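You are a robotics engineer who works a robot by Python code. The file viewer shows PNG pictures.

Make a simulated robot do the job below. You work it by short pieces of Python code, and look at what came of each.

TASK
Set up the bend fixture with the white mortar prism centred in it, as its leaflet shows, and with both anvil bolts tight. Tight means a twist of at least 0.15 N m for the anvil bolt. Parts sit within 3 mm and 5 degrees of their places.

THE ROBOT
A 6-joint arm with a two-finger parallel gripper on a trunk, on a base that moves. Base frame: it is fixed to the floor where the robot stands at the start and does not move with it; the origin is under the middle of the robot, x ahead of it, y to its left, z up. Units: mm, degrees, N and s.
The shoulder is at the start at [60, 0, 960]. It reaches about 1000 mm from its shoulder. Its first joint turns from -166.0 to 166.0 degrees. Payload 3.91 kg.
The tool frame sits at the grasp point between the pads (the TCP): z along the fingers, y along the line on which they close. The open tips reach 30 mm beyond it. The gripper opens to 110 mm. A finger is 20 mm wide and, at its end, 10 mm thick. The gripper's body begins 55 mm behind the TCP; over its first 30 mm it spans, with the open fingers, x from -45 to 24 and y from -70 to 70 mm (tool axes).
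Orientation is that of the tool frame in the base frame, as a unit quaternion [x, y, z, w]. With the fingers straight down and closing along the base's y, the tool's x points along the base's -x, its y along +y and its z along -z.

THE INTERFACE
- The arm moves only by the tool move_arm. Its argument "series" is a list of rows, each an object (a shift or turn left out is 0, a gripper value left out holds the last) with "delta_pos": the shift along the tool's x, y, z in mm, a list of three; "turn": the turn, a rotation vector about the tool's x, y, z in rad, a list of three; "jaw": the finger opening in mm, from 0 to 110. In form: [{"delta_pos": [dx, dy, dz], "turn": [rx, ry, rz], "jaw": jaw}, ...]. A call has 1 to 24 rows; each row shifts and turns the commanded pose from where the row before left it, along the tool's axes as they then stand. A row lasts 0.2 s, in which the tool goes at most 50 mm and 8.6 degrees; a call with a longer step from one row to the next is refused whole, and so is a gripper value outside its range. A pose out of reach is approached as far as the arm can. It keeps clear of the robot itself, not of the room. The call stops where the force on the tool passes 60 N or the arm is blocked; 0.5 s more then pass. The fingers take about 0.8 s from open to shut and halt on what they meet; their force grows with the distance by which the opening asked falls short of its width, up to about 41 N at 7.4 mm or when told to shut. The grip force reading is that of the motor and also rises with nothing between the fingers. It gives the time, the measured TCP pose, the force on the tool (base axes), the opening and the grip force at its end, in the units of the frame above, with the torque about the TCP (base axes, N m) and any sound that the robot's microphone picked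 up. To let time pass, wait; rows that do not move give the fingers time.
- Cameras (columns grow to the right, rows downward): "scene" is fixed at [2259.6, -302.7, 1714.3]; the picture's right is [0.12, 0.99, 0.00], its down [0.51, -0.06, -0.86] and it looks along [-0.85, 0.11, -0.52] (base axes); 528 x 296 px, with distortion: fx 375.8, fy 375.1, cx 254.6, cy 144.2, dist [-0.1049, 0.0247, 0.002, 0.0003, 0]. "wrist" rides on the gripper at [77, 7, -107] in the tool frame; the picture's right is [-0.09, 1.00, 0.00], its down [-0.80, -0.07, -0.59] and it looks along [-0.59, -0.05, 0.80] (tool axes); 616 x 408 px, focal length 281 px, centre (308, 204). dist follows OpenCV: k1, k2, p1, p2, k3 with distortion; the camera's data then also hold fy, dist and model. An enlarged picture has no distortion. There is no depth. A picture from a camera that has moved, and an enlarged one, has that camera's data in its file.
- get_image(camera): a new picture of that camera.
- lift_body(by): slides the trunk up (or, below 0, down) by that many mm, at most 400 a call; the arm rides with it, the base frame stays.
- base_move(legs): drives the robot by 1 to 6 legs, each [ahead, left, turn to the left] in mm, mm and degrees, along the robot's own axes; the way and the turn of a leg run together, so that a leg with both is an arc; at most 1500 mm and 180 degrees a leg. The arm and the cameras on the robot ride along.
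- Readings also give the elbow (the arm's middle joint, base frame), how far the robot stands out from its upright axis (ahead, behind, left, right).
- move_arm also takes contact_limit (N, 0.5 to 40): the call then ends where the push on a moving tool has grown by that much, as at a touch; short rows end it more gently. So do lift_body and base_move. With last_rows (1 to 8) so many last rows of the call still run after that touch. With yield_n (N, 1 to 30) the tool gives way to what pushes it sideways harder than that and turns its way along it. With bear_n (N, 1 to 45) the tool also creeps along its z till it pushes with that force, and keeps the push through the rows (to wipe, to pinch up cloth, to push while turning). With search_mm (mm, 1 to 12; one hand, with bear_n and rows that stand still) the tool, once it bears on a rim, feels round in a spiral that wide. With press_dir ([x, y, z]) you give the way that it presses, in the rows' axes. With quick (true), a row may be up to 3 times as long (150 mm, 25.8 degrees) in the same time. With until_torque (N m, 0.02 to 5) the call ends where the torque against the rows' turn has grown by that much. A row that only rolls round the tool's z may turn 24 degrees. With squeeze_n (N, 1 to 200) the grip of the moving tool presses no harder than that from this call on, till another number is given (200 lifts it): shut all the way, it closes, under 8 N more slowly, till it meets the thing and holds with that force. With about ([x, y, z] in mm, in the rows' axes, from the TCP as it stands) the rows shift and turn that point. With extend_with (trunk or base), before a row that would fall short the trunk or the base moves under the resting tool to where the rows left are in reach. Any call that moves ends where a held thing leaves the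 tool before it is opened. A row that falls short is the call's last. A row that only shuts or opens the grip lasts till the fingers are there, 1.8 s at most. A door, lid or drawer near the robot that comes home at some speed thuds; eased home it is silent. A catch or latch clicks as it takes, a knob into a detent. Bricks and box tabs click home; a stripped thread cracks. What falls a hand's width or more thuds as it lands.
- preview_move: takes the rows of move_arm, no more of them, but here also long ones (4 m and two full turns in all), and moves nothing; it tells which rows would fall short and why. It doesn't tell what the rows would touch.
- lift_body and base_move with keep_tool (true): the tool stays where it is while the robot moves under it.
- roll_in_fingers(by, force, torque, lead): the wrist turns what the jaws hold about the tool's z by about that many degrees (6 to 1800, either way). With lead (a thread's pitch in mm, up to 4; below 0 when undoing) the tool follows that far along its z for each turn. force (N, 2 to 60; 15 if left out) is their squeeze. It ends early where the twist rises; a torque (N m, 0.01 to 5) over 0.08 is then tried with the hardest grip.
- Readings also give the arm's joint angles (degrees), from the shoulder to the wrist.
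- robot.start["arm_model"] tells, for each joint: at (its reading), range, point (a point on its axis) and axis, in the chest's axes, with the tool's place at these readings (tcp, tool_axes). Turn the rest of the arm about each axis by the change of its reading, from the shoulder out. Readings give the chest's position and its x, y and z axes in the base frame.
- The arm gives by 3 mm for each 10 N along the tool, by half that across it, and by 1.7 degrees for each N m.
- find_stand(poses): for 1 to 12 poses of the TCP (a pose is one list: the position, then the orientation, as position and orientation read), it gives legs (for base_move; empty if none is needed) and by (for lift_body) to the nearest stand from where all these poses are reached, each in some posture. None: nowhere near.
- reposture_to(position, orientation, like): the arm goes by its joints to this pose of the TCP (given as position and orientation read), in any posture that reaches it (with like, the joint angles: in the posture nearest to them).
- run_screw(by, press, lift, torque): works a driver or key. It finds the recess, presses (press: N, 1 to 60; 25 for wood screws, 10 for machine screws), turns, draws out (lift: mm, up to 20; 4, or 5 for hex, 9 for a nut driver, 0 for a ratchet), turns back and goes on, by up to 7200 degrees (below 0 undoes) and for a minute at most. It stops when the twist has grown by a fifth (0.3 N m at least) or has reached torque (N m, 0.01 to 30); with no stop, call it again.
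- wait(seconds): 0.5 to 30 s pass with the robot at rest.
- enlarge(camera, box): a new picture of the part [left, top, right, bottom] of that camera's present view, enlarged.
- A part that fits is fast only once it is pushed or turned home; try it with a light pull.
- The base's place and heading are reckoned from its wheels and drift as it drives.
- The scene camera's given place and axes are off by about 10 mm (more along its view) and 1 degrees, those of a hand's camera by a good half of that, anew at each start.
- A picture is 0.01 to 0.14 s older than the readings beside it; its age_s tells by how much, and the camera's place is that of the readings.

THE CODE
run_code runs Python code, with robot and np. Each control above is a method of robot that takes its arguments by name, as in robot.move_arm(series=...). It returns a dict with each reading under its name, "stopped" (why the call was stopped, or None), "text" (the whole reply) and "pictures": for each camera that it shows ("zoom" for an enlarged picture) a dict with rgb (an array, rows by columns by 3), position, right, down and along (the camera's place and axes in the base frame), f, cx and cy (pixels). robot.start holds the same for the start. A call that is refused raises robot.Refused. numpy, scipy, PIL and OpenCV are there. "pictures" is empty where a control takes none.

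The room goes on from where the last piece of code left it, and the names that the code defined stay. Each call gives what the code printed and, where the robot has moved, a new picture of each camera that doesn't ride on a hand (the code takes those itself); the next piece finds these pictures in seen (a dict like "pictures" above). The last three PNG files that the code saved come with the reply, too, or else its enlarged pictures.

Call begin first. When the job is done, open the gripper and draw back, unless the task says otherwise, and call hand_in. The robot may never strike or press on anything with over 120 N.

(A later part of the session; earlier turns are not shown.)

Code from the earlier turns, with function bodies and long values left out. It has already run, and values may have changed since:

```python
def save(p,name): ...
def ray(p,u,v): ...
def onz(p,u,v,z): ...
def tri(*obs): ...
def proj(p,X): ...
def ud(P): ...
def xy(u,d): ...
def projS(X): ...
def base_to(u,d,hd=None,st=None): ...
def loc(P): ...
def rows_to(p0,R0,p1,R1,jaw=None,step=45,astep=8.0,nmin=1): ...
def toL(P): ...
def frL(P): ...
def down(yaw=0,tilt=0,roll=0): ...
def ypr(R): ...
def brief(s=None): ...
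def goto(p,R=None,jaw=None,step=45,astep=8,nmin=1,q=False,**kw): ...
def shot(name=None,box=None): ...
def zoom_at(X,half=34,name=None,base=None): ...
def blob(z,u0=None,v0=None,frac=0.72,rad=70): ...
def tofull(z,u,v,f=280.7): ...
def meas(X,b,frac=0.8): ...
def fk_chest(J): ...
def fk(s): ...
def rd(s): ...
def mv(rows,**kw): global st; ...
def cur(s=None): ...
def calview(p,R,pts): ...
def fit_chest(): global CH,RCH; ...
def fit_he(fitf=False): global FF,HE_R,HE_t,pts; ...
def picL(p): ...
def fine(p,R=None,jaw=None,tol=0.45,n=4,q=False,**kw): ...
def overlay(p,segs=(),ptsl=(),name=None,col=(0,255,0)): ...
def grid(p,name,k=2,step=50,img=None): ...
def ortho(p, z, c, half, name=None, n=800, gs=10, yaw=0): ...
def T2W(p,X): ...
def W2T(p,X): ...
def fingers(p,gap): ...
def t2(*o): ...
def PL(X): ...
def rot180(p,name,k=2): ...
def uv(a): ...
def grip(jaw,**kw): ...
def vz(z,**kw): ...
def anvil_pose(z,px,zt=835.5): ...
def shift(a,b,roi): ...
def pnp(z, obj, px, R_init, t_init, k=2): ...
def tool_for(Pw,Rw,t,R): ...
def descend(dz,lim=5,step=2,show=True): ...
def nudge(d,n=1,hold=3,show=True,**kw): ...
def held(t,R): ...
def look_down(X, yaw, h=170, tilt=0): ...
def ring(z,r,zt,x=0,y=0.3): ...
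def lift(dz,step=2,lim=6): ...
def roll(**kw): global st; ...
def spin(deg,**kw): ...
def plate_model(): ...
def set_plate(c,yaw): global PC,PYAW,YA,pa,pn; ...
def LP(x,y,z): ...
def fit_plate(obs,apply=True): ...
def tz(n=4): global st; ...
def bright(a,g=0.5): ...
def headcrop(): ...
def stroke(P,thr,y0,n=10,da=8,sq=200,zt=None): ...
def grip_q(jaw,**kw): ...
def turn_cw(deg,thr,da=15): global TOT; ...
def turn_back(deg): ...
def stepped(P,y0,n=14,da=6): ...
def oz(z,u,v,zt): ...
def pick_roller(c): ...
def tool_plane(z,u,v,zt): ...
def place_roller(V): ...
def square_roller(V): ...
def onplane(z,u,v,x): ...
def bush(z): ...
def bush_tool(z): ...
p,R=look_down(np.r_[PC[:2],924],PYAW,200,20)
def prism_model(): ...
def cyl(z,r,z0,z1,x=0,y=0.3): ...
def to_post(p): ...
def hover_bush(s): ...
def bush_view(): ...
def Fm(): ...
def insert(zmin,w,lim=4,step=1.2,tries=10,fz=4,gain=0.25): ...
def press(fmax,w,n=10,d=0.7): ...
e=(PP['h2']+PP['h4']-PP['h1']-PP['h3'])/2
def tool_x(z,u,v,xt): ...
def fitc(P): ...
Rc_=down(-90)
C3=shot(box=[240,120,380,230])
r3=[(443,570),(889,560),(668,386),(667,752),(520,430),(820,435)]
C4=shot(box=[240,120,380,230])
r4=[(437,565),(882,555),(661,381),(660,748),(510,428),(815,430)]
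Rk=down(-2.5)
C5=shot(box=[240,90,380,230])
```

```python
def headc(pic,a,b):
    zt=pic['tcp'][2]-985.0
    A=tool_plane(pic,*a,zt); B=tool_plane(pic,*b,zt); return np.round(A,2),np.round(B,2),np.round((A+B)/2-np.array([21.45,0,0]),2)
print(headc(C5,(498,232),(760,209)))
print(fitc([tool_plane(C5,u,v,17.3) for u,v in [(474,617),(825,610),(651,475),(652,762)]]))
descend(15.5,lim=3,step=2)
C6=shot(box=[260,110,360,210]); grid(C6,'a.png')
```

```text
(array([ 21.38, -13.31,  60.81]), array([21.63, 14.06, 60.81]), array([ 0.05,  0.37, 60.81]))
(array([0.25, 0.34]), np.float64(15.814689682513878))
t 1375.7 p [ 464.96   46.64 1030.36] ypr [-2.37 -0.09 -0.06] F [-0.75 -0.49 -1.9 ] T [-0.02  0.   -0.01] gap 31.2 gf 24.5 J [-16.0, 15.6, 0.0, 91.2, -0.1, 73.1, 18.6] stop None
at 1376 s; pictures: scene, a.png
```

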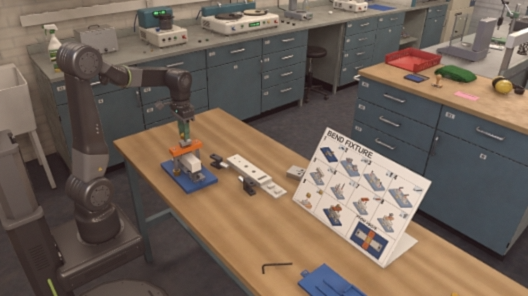

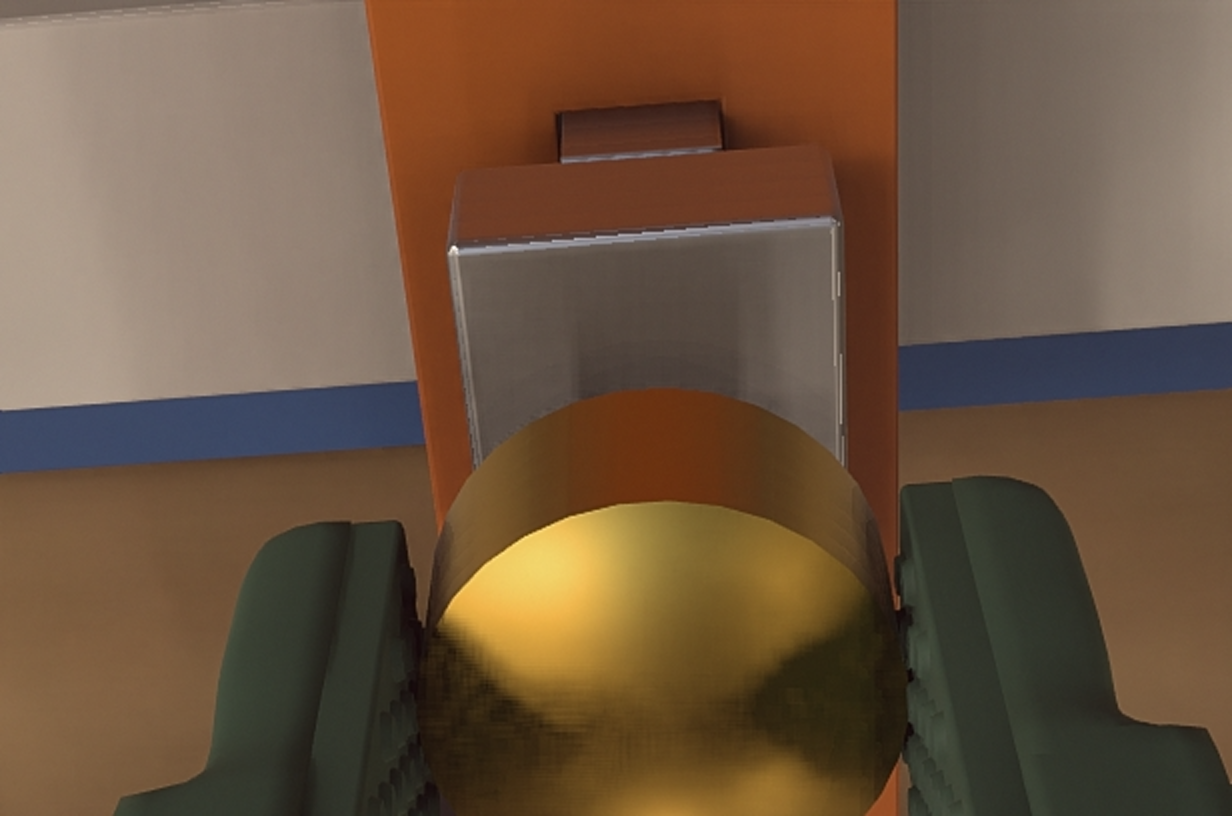

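```python
h=headc(C6,(448,252),(841,217)); print(h)
e=h[2][:2]-np.array([0.25,0.37]); R=cur()[1]; dw=R@np.array([e[0],e[1],0]); print(dw)
if np.linalg.norm(dw)>0.3: nudge(np.clip(dw,-1,1)*np.array([1,1,0]))
descend(17,lim=3,step=1.0)
C7=shot(box=[260,120,360,220]); grid(C7,'a.png')
```

```text
(array([ 20.91, -12.66,  45.36]), array([21.26, 14.55, 45.36]), array([-0.36,  0.95, 45.36]))
Traceback (most recent call last):
  File "code148", line 2, in <module>
    e=h[2][:2]-np.array([0.25,0.37]); R=cur()[1]; dw=R@np.array([e[0],e[1],0]); print(dw)
                                                     ~^~~~~~~~~~~~~~~~~~~~~~~~
ValueError: matmul: Input operand 0 does not have enough dimensions (has 0, gufunc core with signature (n?,k),(k,m?)->(n?,m?) requires 1)
at 1376 s; pictures: none, as the robot has not moved
```

```python
dw=R.apply(np.array([e[0],e[1],0])); print(dw)
nudge(np.clip(dw,-1,1)*np.array([1,1,0]))
descend(17,lim=3,step=1.0)
C7=shot(box=[260,120,360,220]); grid(C7,'a.png')
```

```text
[0.63 0.55 0.  ]
t 1376.7 p [ 465.34   47.48 1029.67] ypr [-2.47 -0.09 -0.06] F [ 0.27 -0.04 -1.69] T [ 0.05  0.01 -0.01] gap 31.2 gf 24.0 J [-16.1, 15.7, 0.0, 91.2, -0.1, 73.0, 18.8] stop None 
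STOPPED: stopped in row 17: the force on the tool changed by as much as was asked; the commanded pose now lies on the row's line, as far along as the tool got
t 1380.6 p [ 465.3    48.2  1017.38] ypr [-2.37 -0.18 -0.02] F [ 0.11 -0.99 -0.8 ] T [-0.03  0.01  0.  ] gap 31.2 gf 23.9 J [-16.2, 16.4, 0.0, 92.5, -0.1, 70.9, 18.8] stop stopped in row 17: the force on the tool changed by as much as was asked; the commanded pose now lies on the row's line, as far along as the tool got
at 1381 s; pictures: scene, a.png
```

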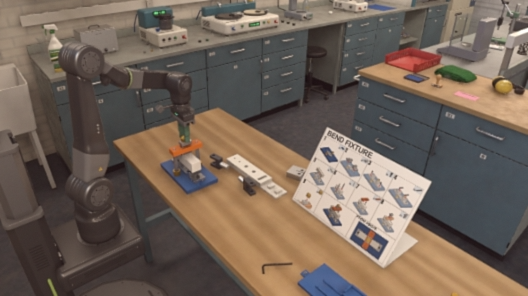

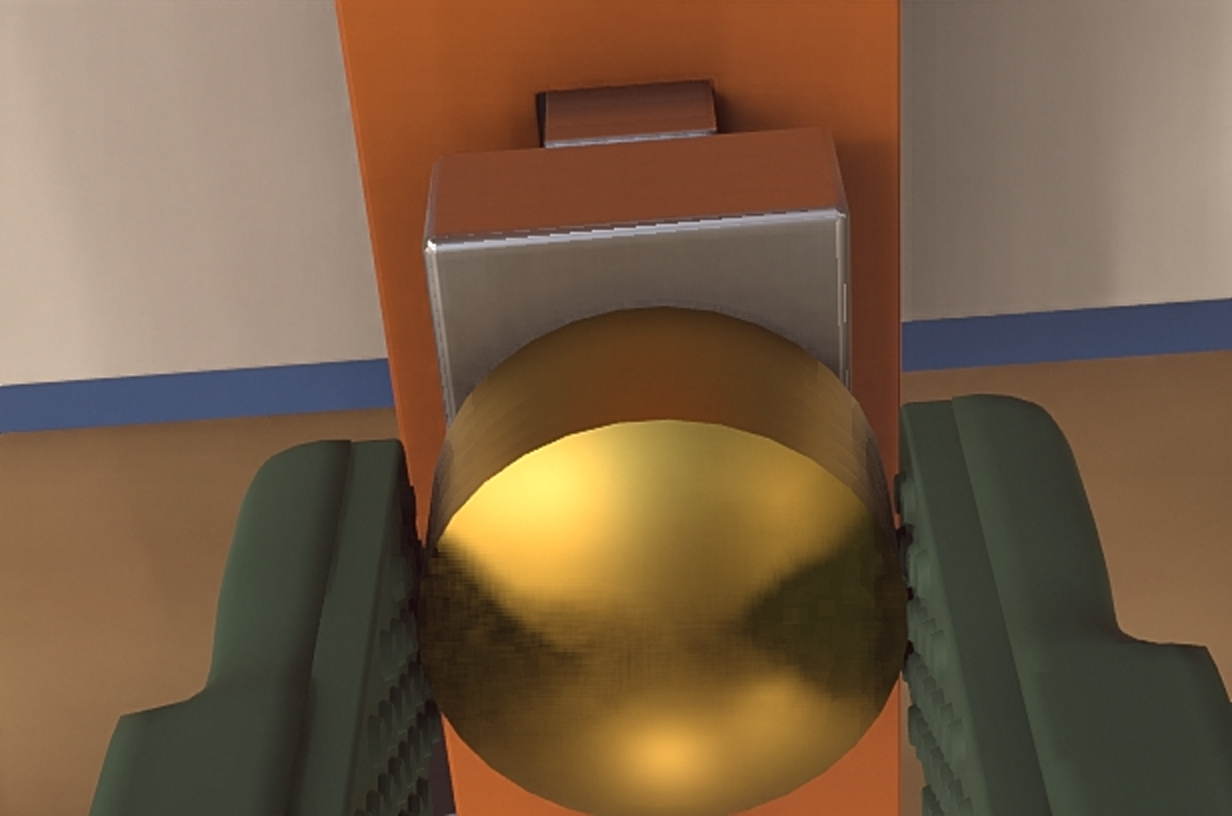

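```python
nudge(np.array([0,-0.5,0.]))
d=press(5,1.3,n=6,d=0.6); print(d)
grip(52,squeeze_n=200)
C8=shot(box=[260,120,360,220]); grid(C8,'a.png')
lift(40,step=5,lim=5)
vz(1090,step=15)
C9=shot(); grid(C9,'b.png')
```

```text
t 1381.4 p [ 465.38   47.5  1017.38] ypr [-2.47 -0.18 -0.02] F [ 0.17 -0.34  0.5 ] T [-0.07  0.02 -0.03] gap 31.2 gf 24.5 J [-16.1, 16.4, 0.0, 92.5, -0.1, 70.9, 18.8] stop None 
[ 465.38   47.5  1017.38] [ 0.13 -0.43  0.78] []
[ 465.38   47.5  1017.38] [ 0.22 -0.1   0.48] []
[ 465.71   47.22 1017.14] [-0.16 -0.15  3.57] []
[ 465.73   46.86 1016.47] [0.48 0.5  6.33] []
2.4
t 1386.6 p [ 466.27   46.31 1017.25] ypr [-2.47 -0.18 -0.03] F [ 0.14 -0.1   0.1 ] T [-0.01  0.01 -0.01] gap 52.4 gf 0.0 J [-15.9, 16.5, 0.0, 92.4, -0.1, 70.9, 18.6] stop None 
t 1388.6 p [ 464.91   45.89 1054.59] ypr [-2.38 -0.09 -0.06] F [-0.57  0.8   0.5 ] T [-0.01 -0.02  0.02] gap 52.4 gf 0.0 J [-15.9, 14.3, 0.0, 88.6, -0.1, 77.0, 18.5] stop None 
t 1389.6 p [ 464.3    47.14 1090.34] ypr [-2.39  0.01 -0.09] F [-0.56 -0.37  0.  ] T [ 0.04  0.   -0.02] gap 52.4 gf 0.1 J [-16.1, 12.8, 0.0, 84.4, -0.1, 82.8, 18.7] stop None
at 1390 s; pictures: scene, a.png, b.png
```

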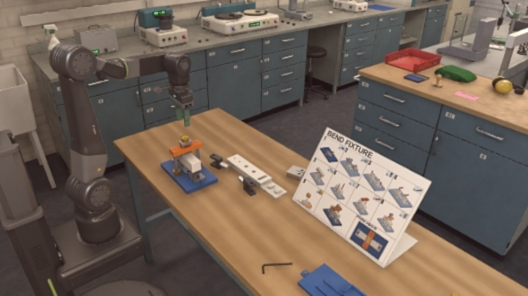

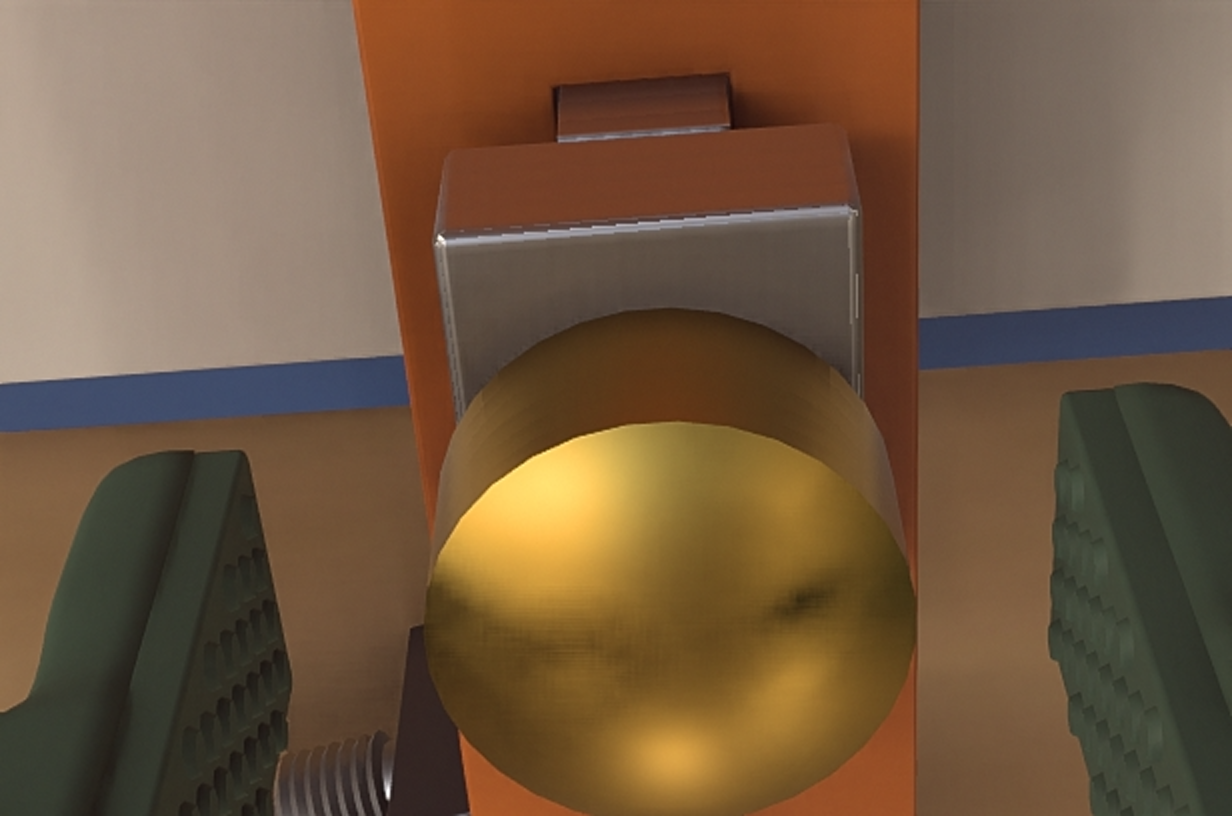

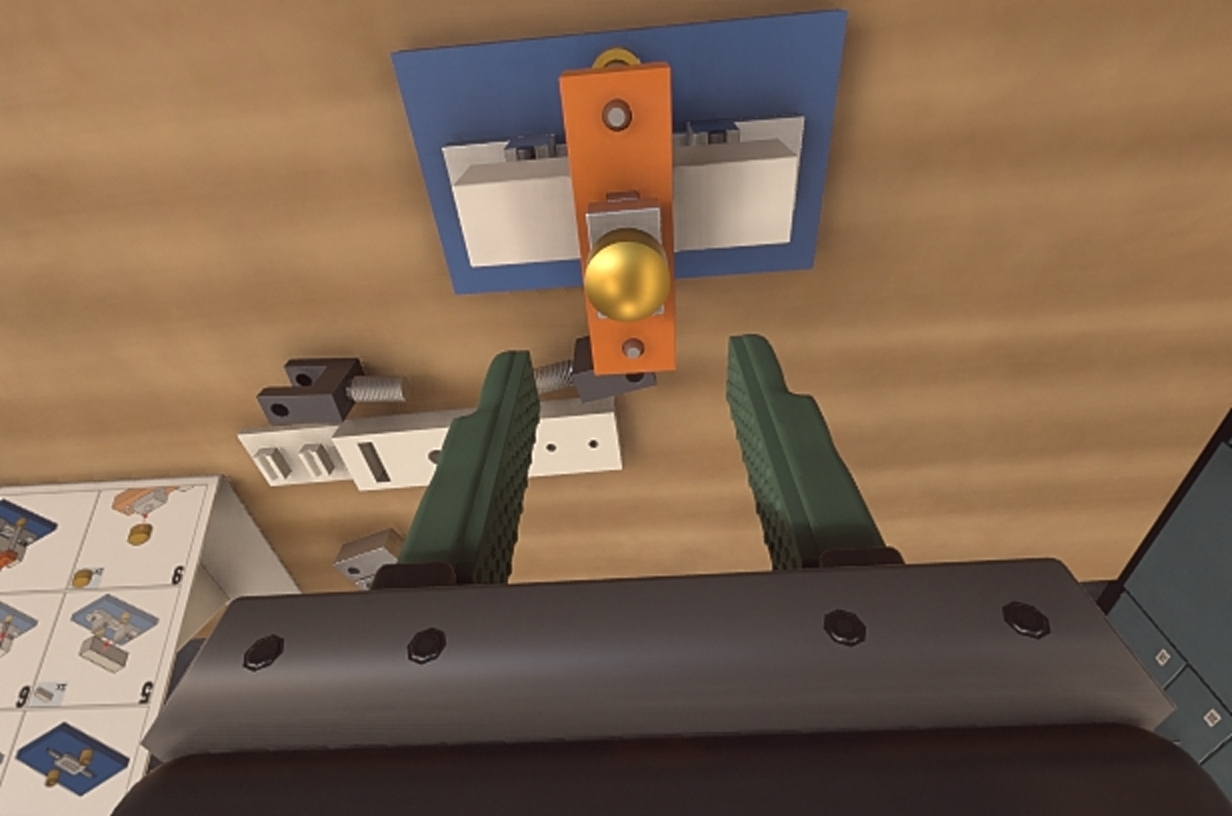

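```python
Z9=shot(box=[185,0,435,165]); grid(Z9,'a.png')
for t in (-35,35):
    Rr=down(-92.4,t); print(t,np.round(Rr.apply([0,0,1]),2),np.round(Rr.apply([85,4,-104]),0),np.round(Rr.apply([-0.59,-0.05,0.8]),2))
```

```text
-35 [-0.02 -0.57 -0.82] [  9. 129.  36.] [-0.09 -0.94 -0.32]
35 [ 0.02  0.57 -0.82] [  4.  10. 134.] [-0.05 -0.02 -0.99]
at 1390 s; pictures: a.png
```

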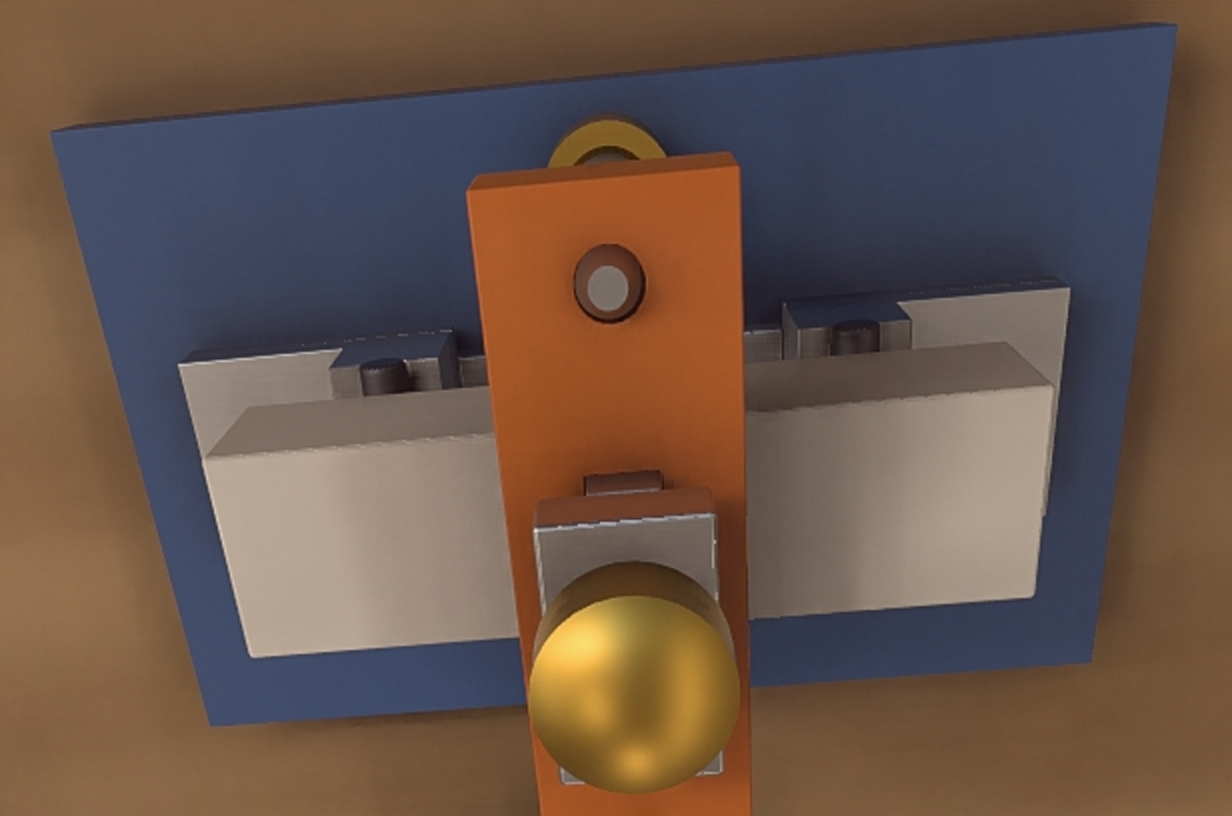

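```python
pl=[oz(Z9,u,v,842.2) for u,v in [(51,132),(1177,27),(211,726),(1092,662)]]
pr=[oz(Z9,u,v,924) for u,v in [(203,458),(1053,383),(250,658),(1035,597)]]
print(np.round([PL(p) for p in pl],1),np.round([PL(p) for p in pr],1))
print('plate c',PL(np.mean(pl,0)),'prism c',PL(np.mean(pr,0)))
goto(np.array([480,250,1090.]),down(-45),step=25,jaw=100)
goto(np.array([475,250,1090.]),down(-92.4,-35),step=25,astep=6)
goto(np.array([468,235,975.]),down(-92.4,-35),step=15,contact_limit=8)
st=robot.wait(seconds=0.5); brief()
V1=zoom_at(np.array([465.5,47,925.]),half=130); grid(V1,'a.png')
```

```text
[[ -70.8 -119.5  842.2]
 [ -69.5  119.4  842.2]
 [  68.4 -120.1  842.2]
 [  69.2  119.1  842.2]] [[-21.2 -78.9 924. ]
 [-21.5  78.7 924. ]
 [ 18.3 -79.4 924. ]
 [ 18.4  79.4 924. ]]
plate c [ -0.66  -0.26 842.2 ] prism c [ -1.49  -0.07 924.  ]
t 1392.4 p [ 481.79  248.22 1088.68] ypr [-45.1   -0.01   0.27] F [-0.95  0.56  0.3 ] T [-0.01 -0.02  0.  ] gap 100.1 gf 0.0 J [-38.4, 23.6, 0.0, 71.2, 0.0, 84.9, 83.7] stop None 
t 1394.8 p [ 475.42  249.25 1090.7 ] ypr [-92.5  -35.19  -0.23] F [-0.2  -0.35  0.5 ] T [-0.03 -0.02  0.02] gap 100.1 gf 0.0 J [-47.5, 34.5, 0.0, 65.0, -22.6, 107.7, 138.6] stop None 
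t 1399.8 p [469.78 234.08 976.25] ypr [-92.56 -34.94   0.01] F [0.4  0.69 0.6 ] T [-0.02 -0.02  0.  ] gap 100.1 gf 0.2 J [-46.9, 38.3, 0.0, 78.2, -21.8, 91.4, 144.6] stop None 
t 1400.3 p [469.5  235.36 976.43] ypr [-92.5  -34.81   0.01] F [-0.1   0.06  0.4 ] T [-0.01 -0.01 -0.02] gap 100.1 gf 0.1 J [-47.0, 38.3, 0.0, 78.1, -21.7, 91.4, 144.6] stop None
at 1400 s; pictures: scene, a.png
```

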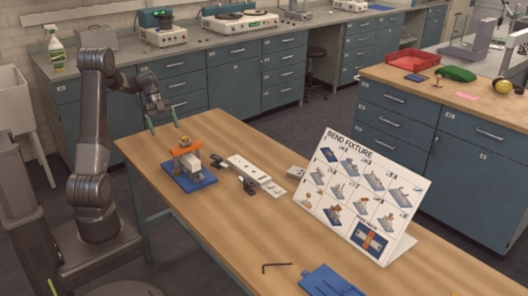

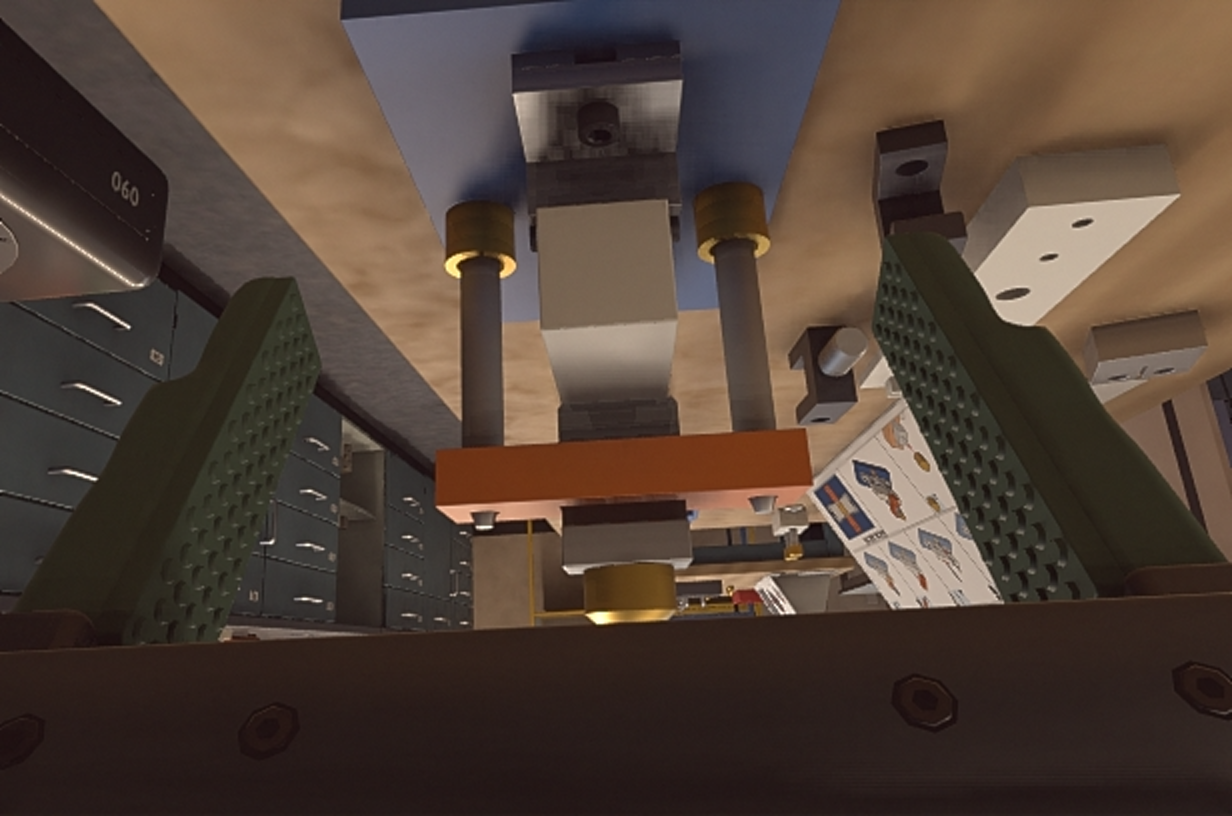

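```python
from PIL import Image
V2=zoom_at(np.array([465.5,47,935.]),half=62)
im=Image.fromarray(V2['rgb'][::-1,::-1]).resize((1232,816),Image.LANCZOS); 
Image.fromarray(np.clip((np.array(im)/255.)**0.7*255,0,255).astype(np.uint8)).save('a.png')
```

```text
at 1400 s; pictures: a.png
```

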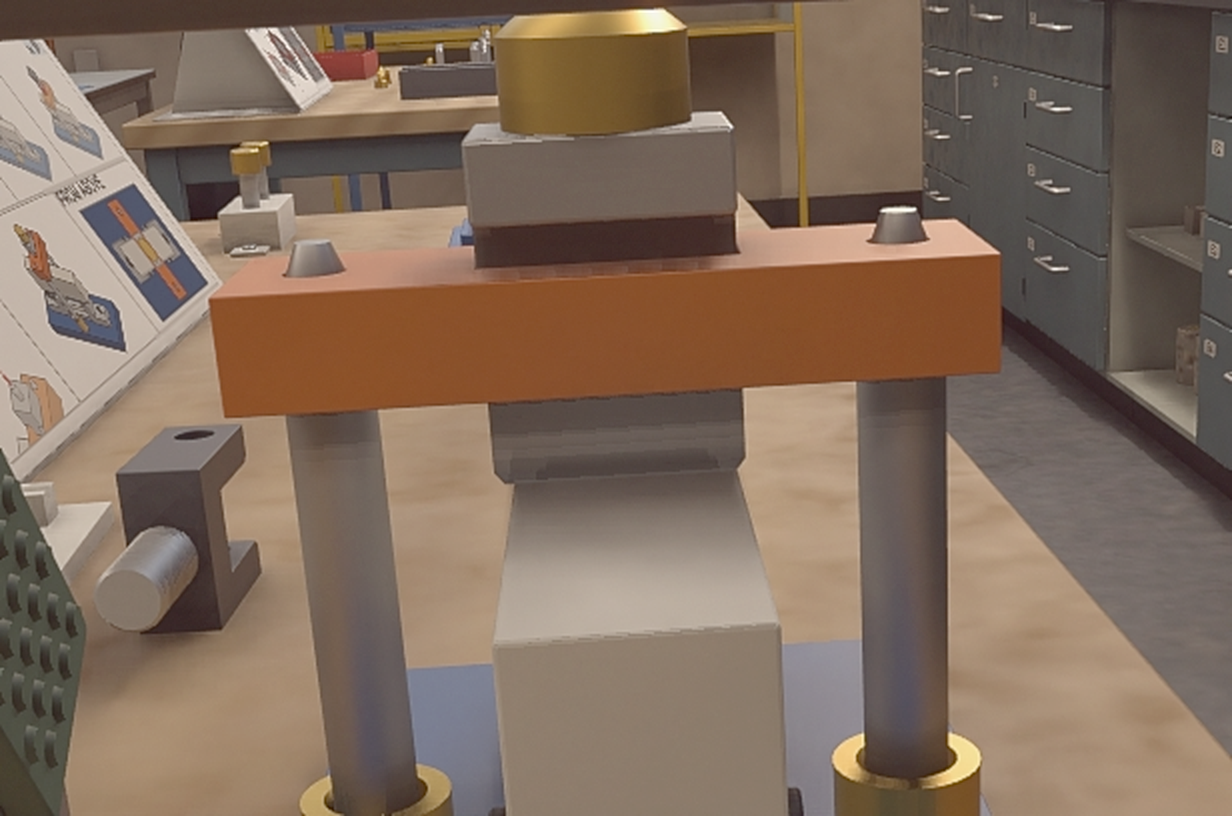

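```python
goto(np.array([475,260,1120.]),down(-92.4,-35),step=20)
goto(np.array([470,270,1140.]),down(-45),step=20,astep=6,jaw=100)
st=robot.wait(seconds=2); brief()
a=robot.enlarge(camera='scene',box=[150,120,240,200])['pictures']['zoom']['rgb']
b=robot.enlarge(camera='scene',box=[290,170,410,270])['pictures']['zoom']['rgb']
Image.fromarray(a).resize((a.shape[1]*2,a.shape[0]*2),Image.LANCZOS).save('a.png')
Image.fromarray(b).resize((b.shape[1]*2,b.shape[0]*2),Image.LANCZOS).save('b.png')
```

```text
t 1402.4 p [ 471.47  262.43 1119.55] ypr [-92.52 -34.76   0.03] F [-0.4   0.12 -0.3 ] T [-0.02  0.    0.02] gap 100.1 gf 0.1 J [-48.7, 34.3, 0.0, 60.5, -22.6, 112.0, 137.9] stop None 
t 1404.8 p [ 472.71  267.96 1140.69] ypr [-44.83  -0.48   0.04] F [ 0.49  0.64 -0.1 ] T [ 0.01 -0.02  0.02] gap 100.1 gf 0.0 J [-41.1, 23.0, 0.0, 63.8, -0.5, 93.1, 86.1] stop None 
t 1406.8 p [ 472.24  268.68 1140.69] ypr [-44.83  -0.48   0.04] F [ 0.   -0.01 -0.1 ] T [-0.02 -0.01  0.  ] gap 100.1 gf 0.0 J [-41.2, 23.0, 0.0, 63.8, -0.5, 93.1, 86.2] stop None
at 1407 s; pictures: scene, a.png, b.png
```

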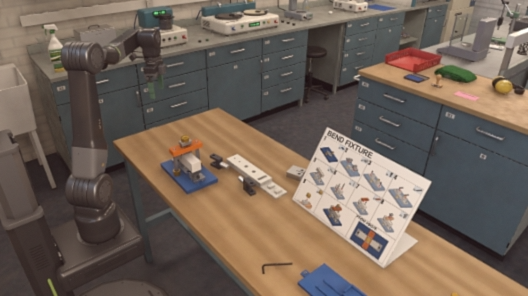

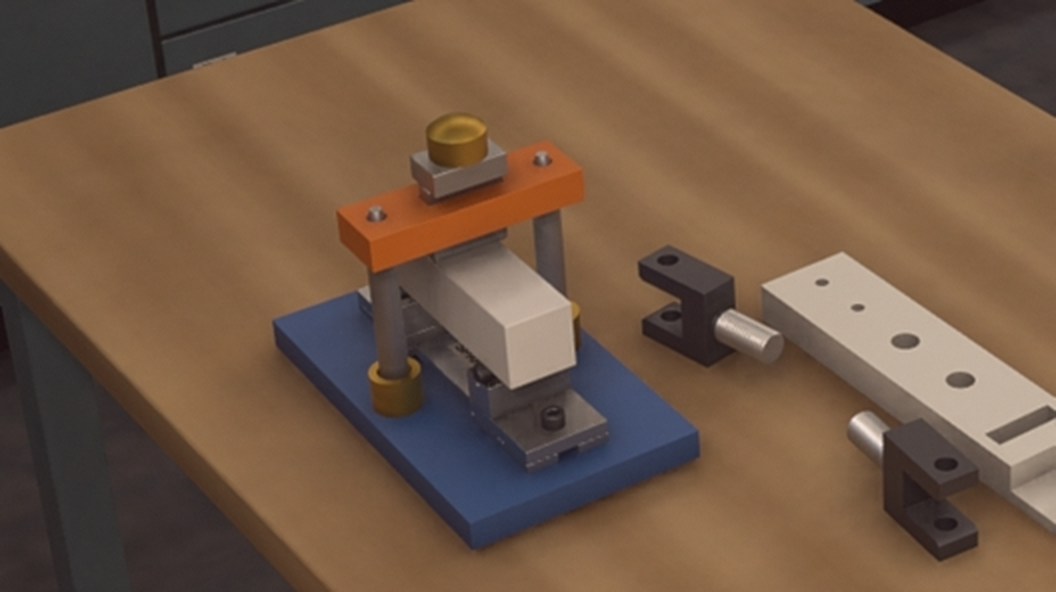

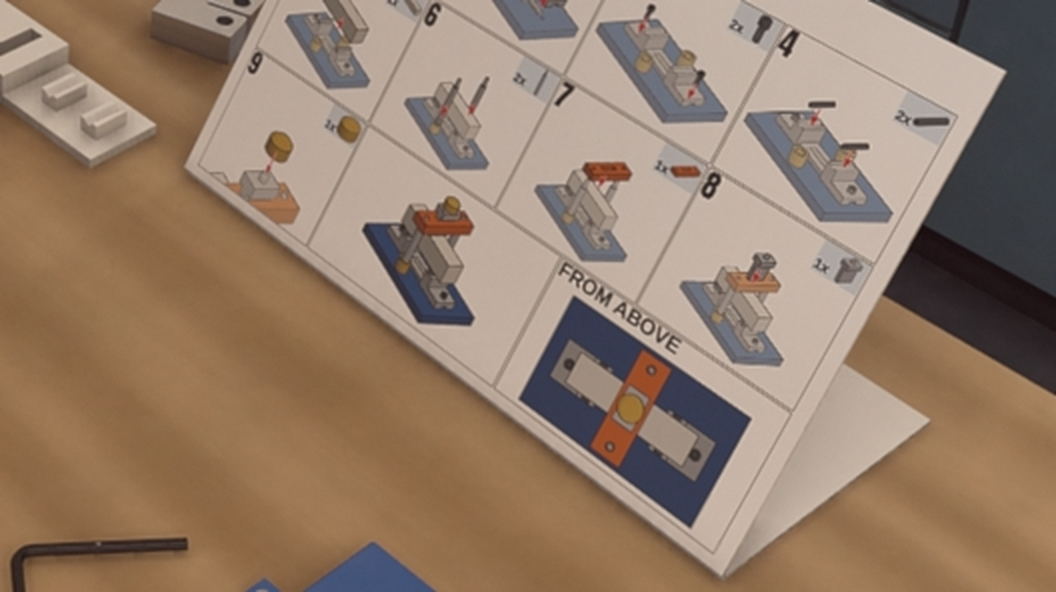

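Request:
hand_in()

```text
Handed in.
```

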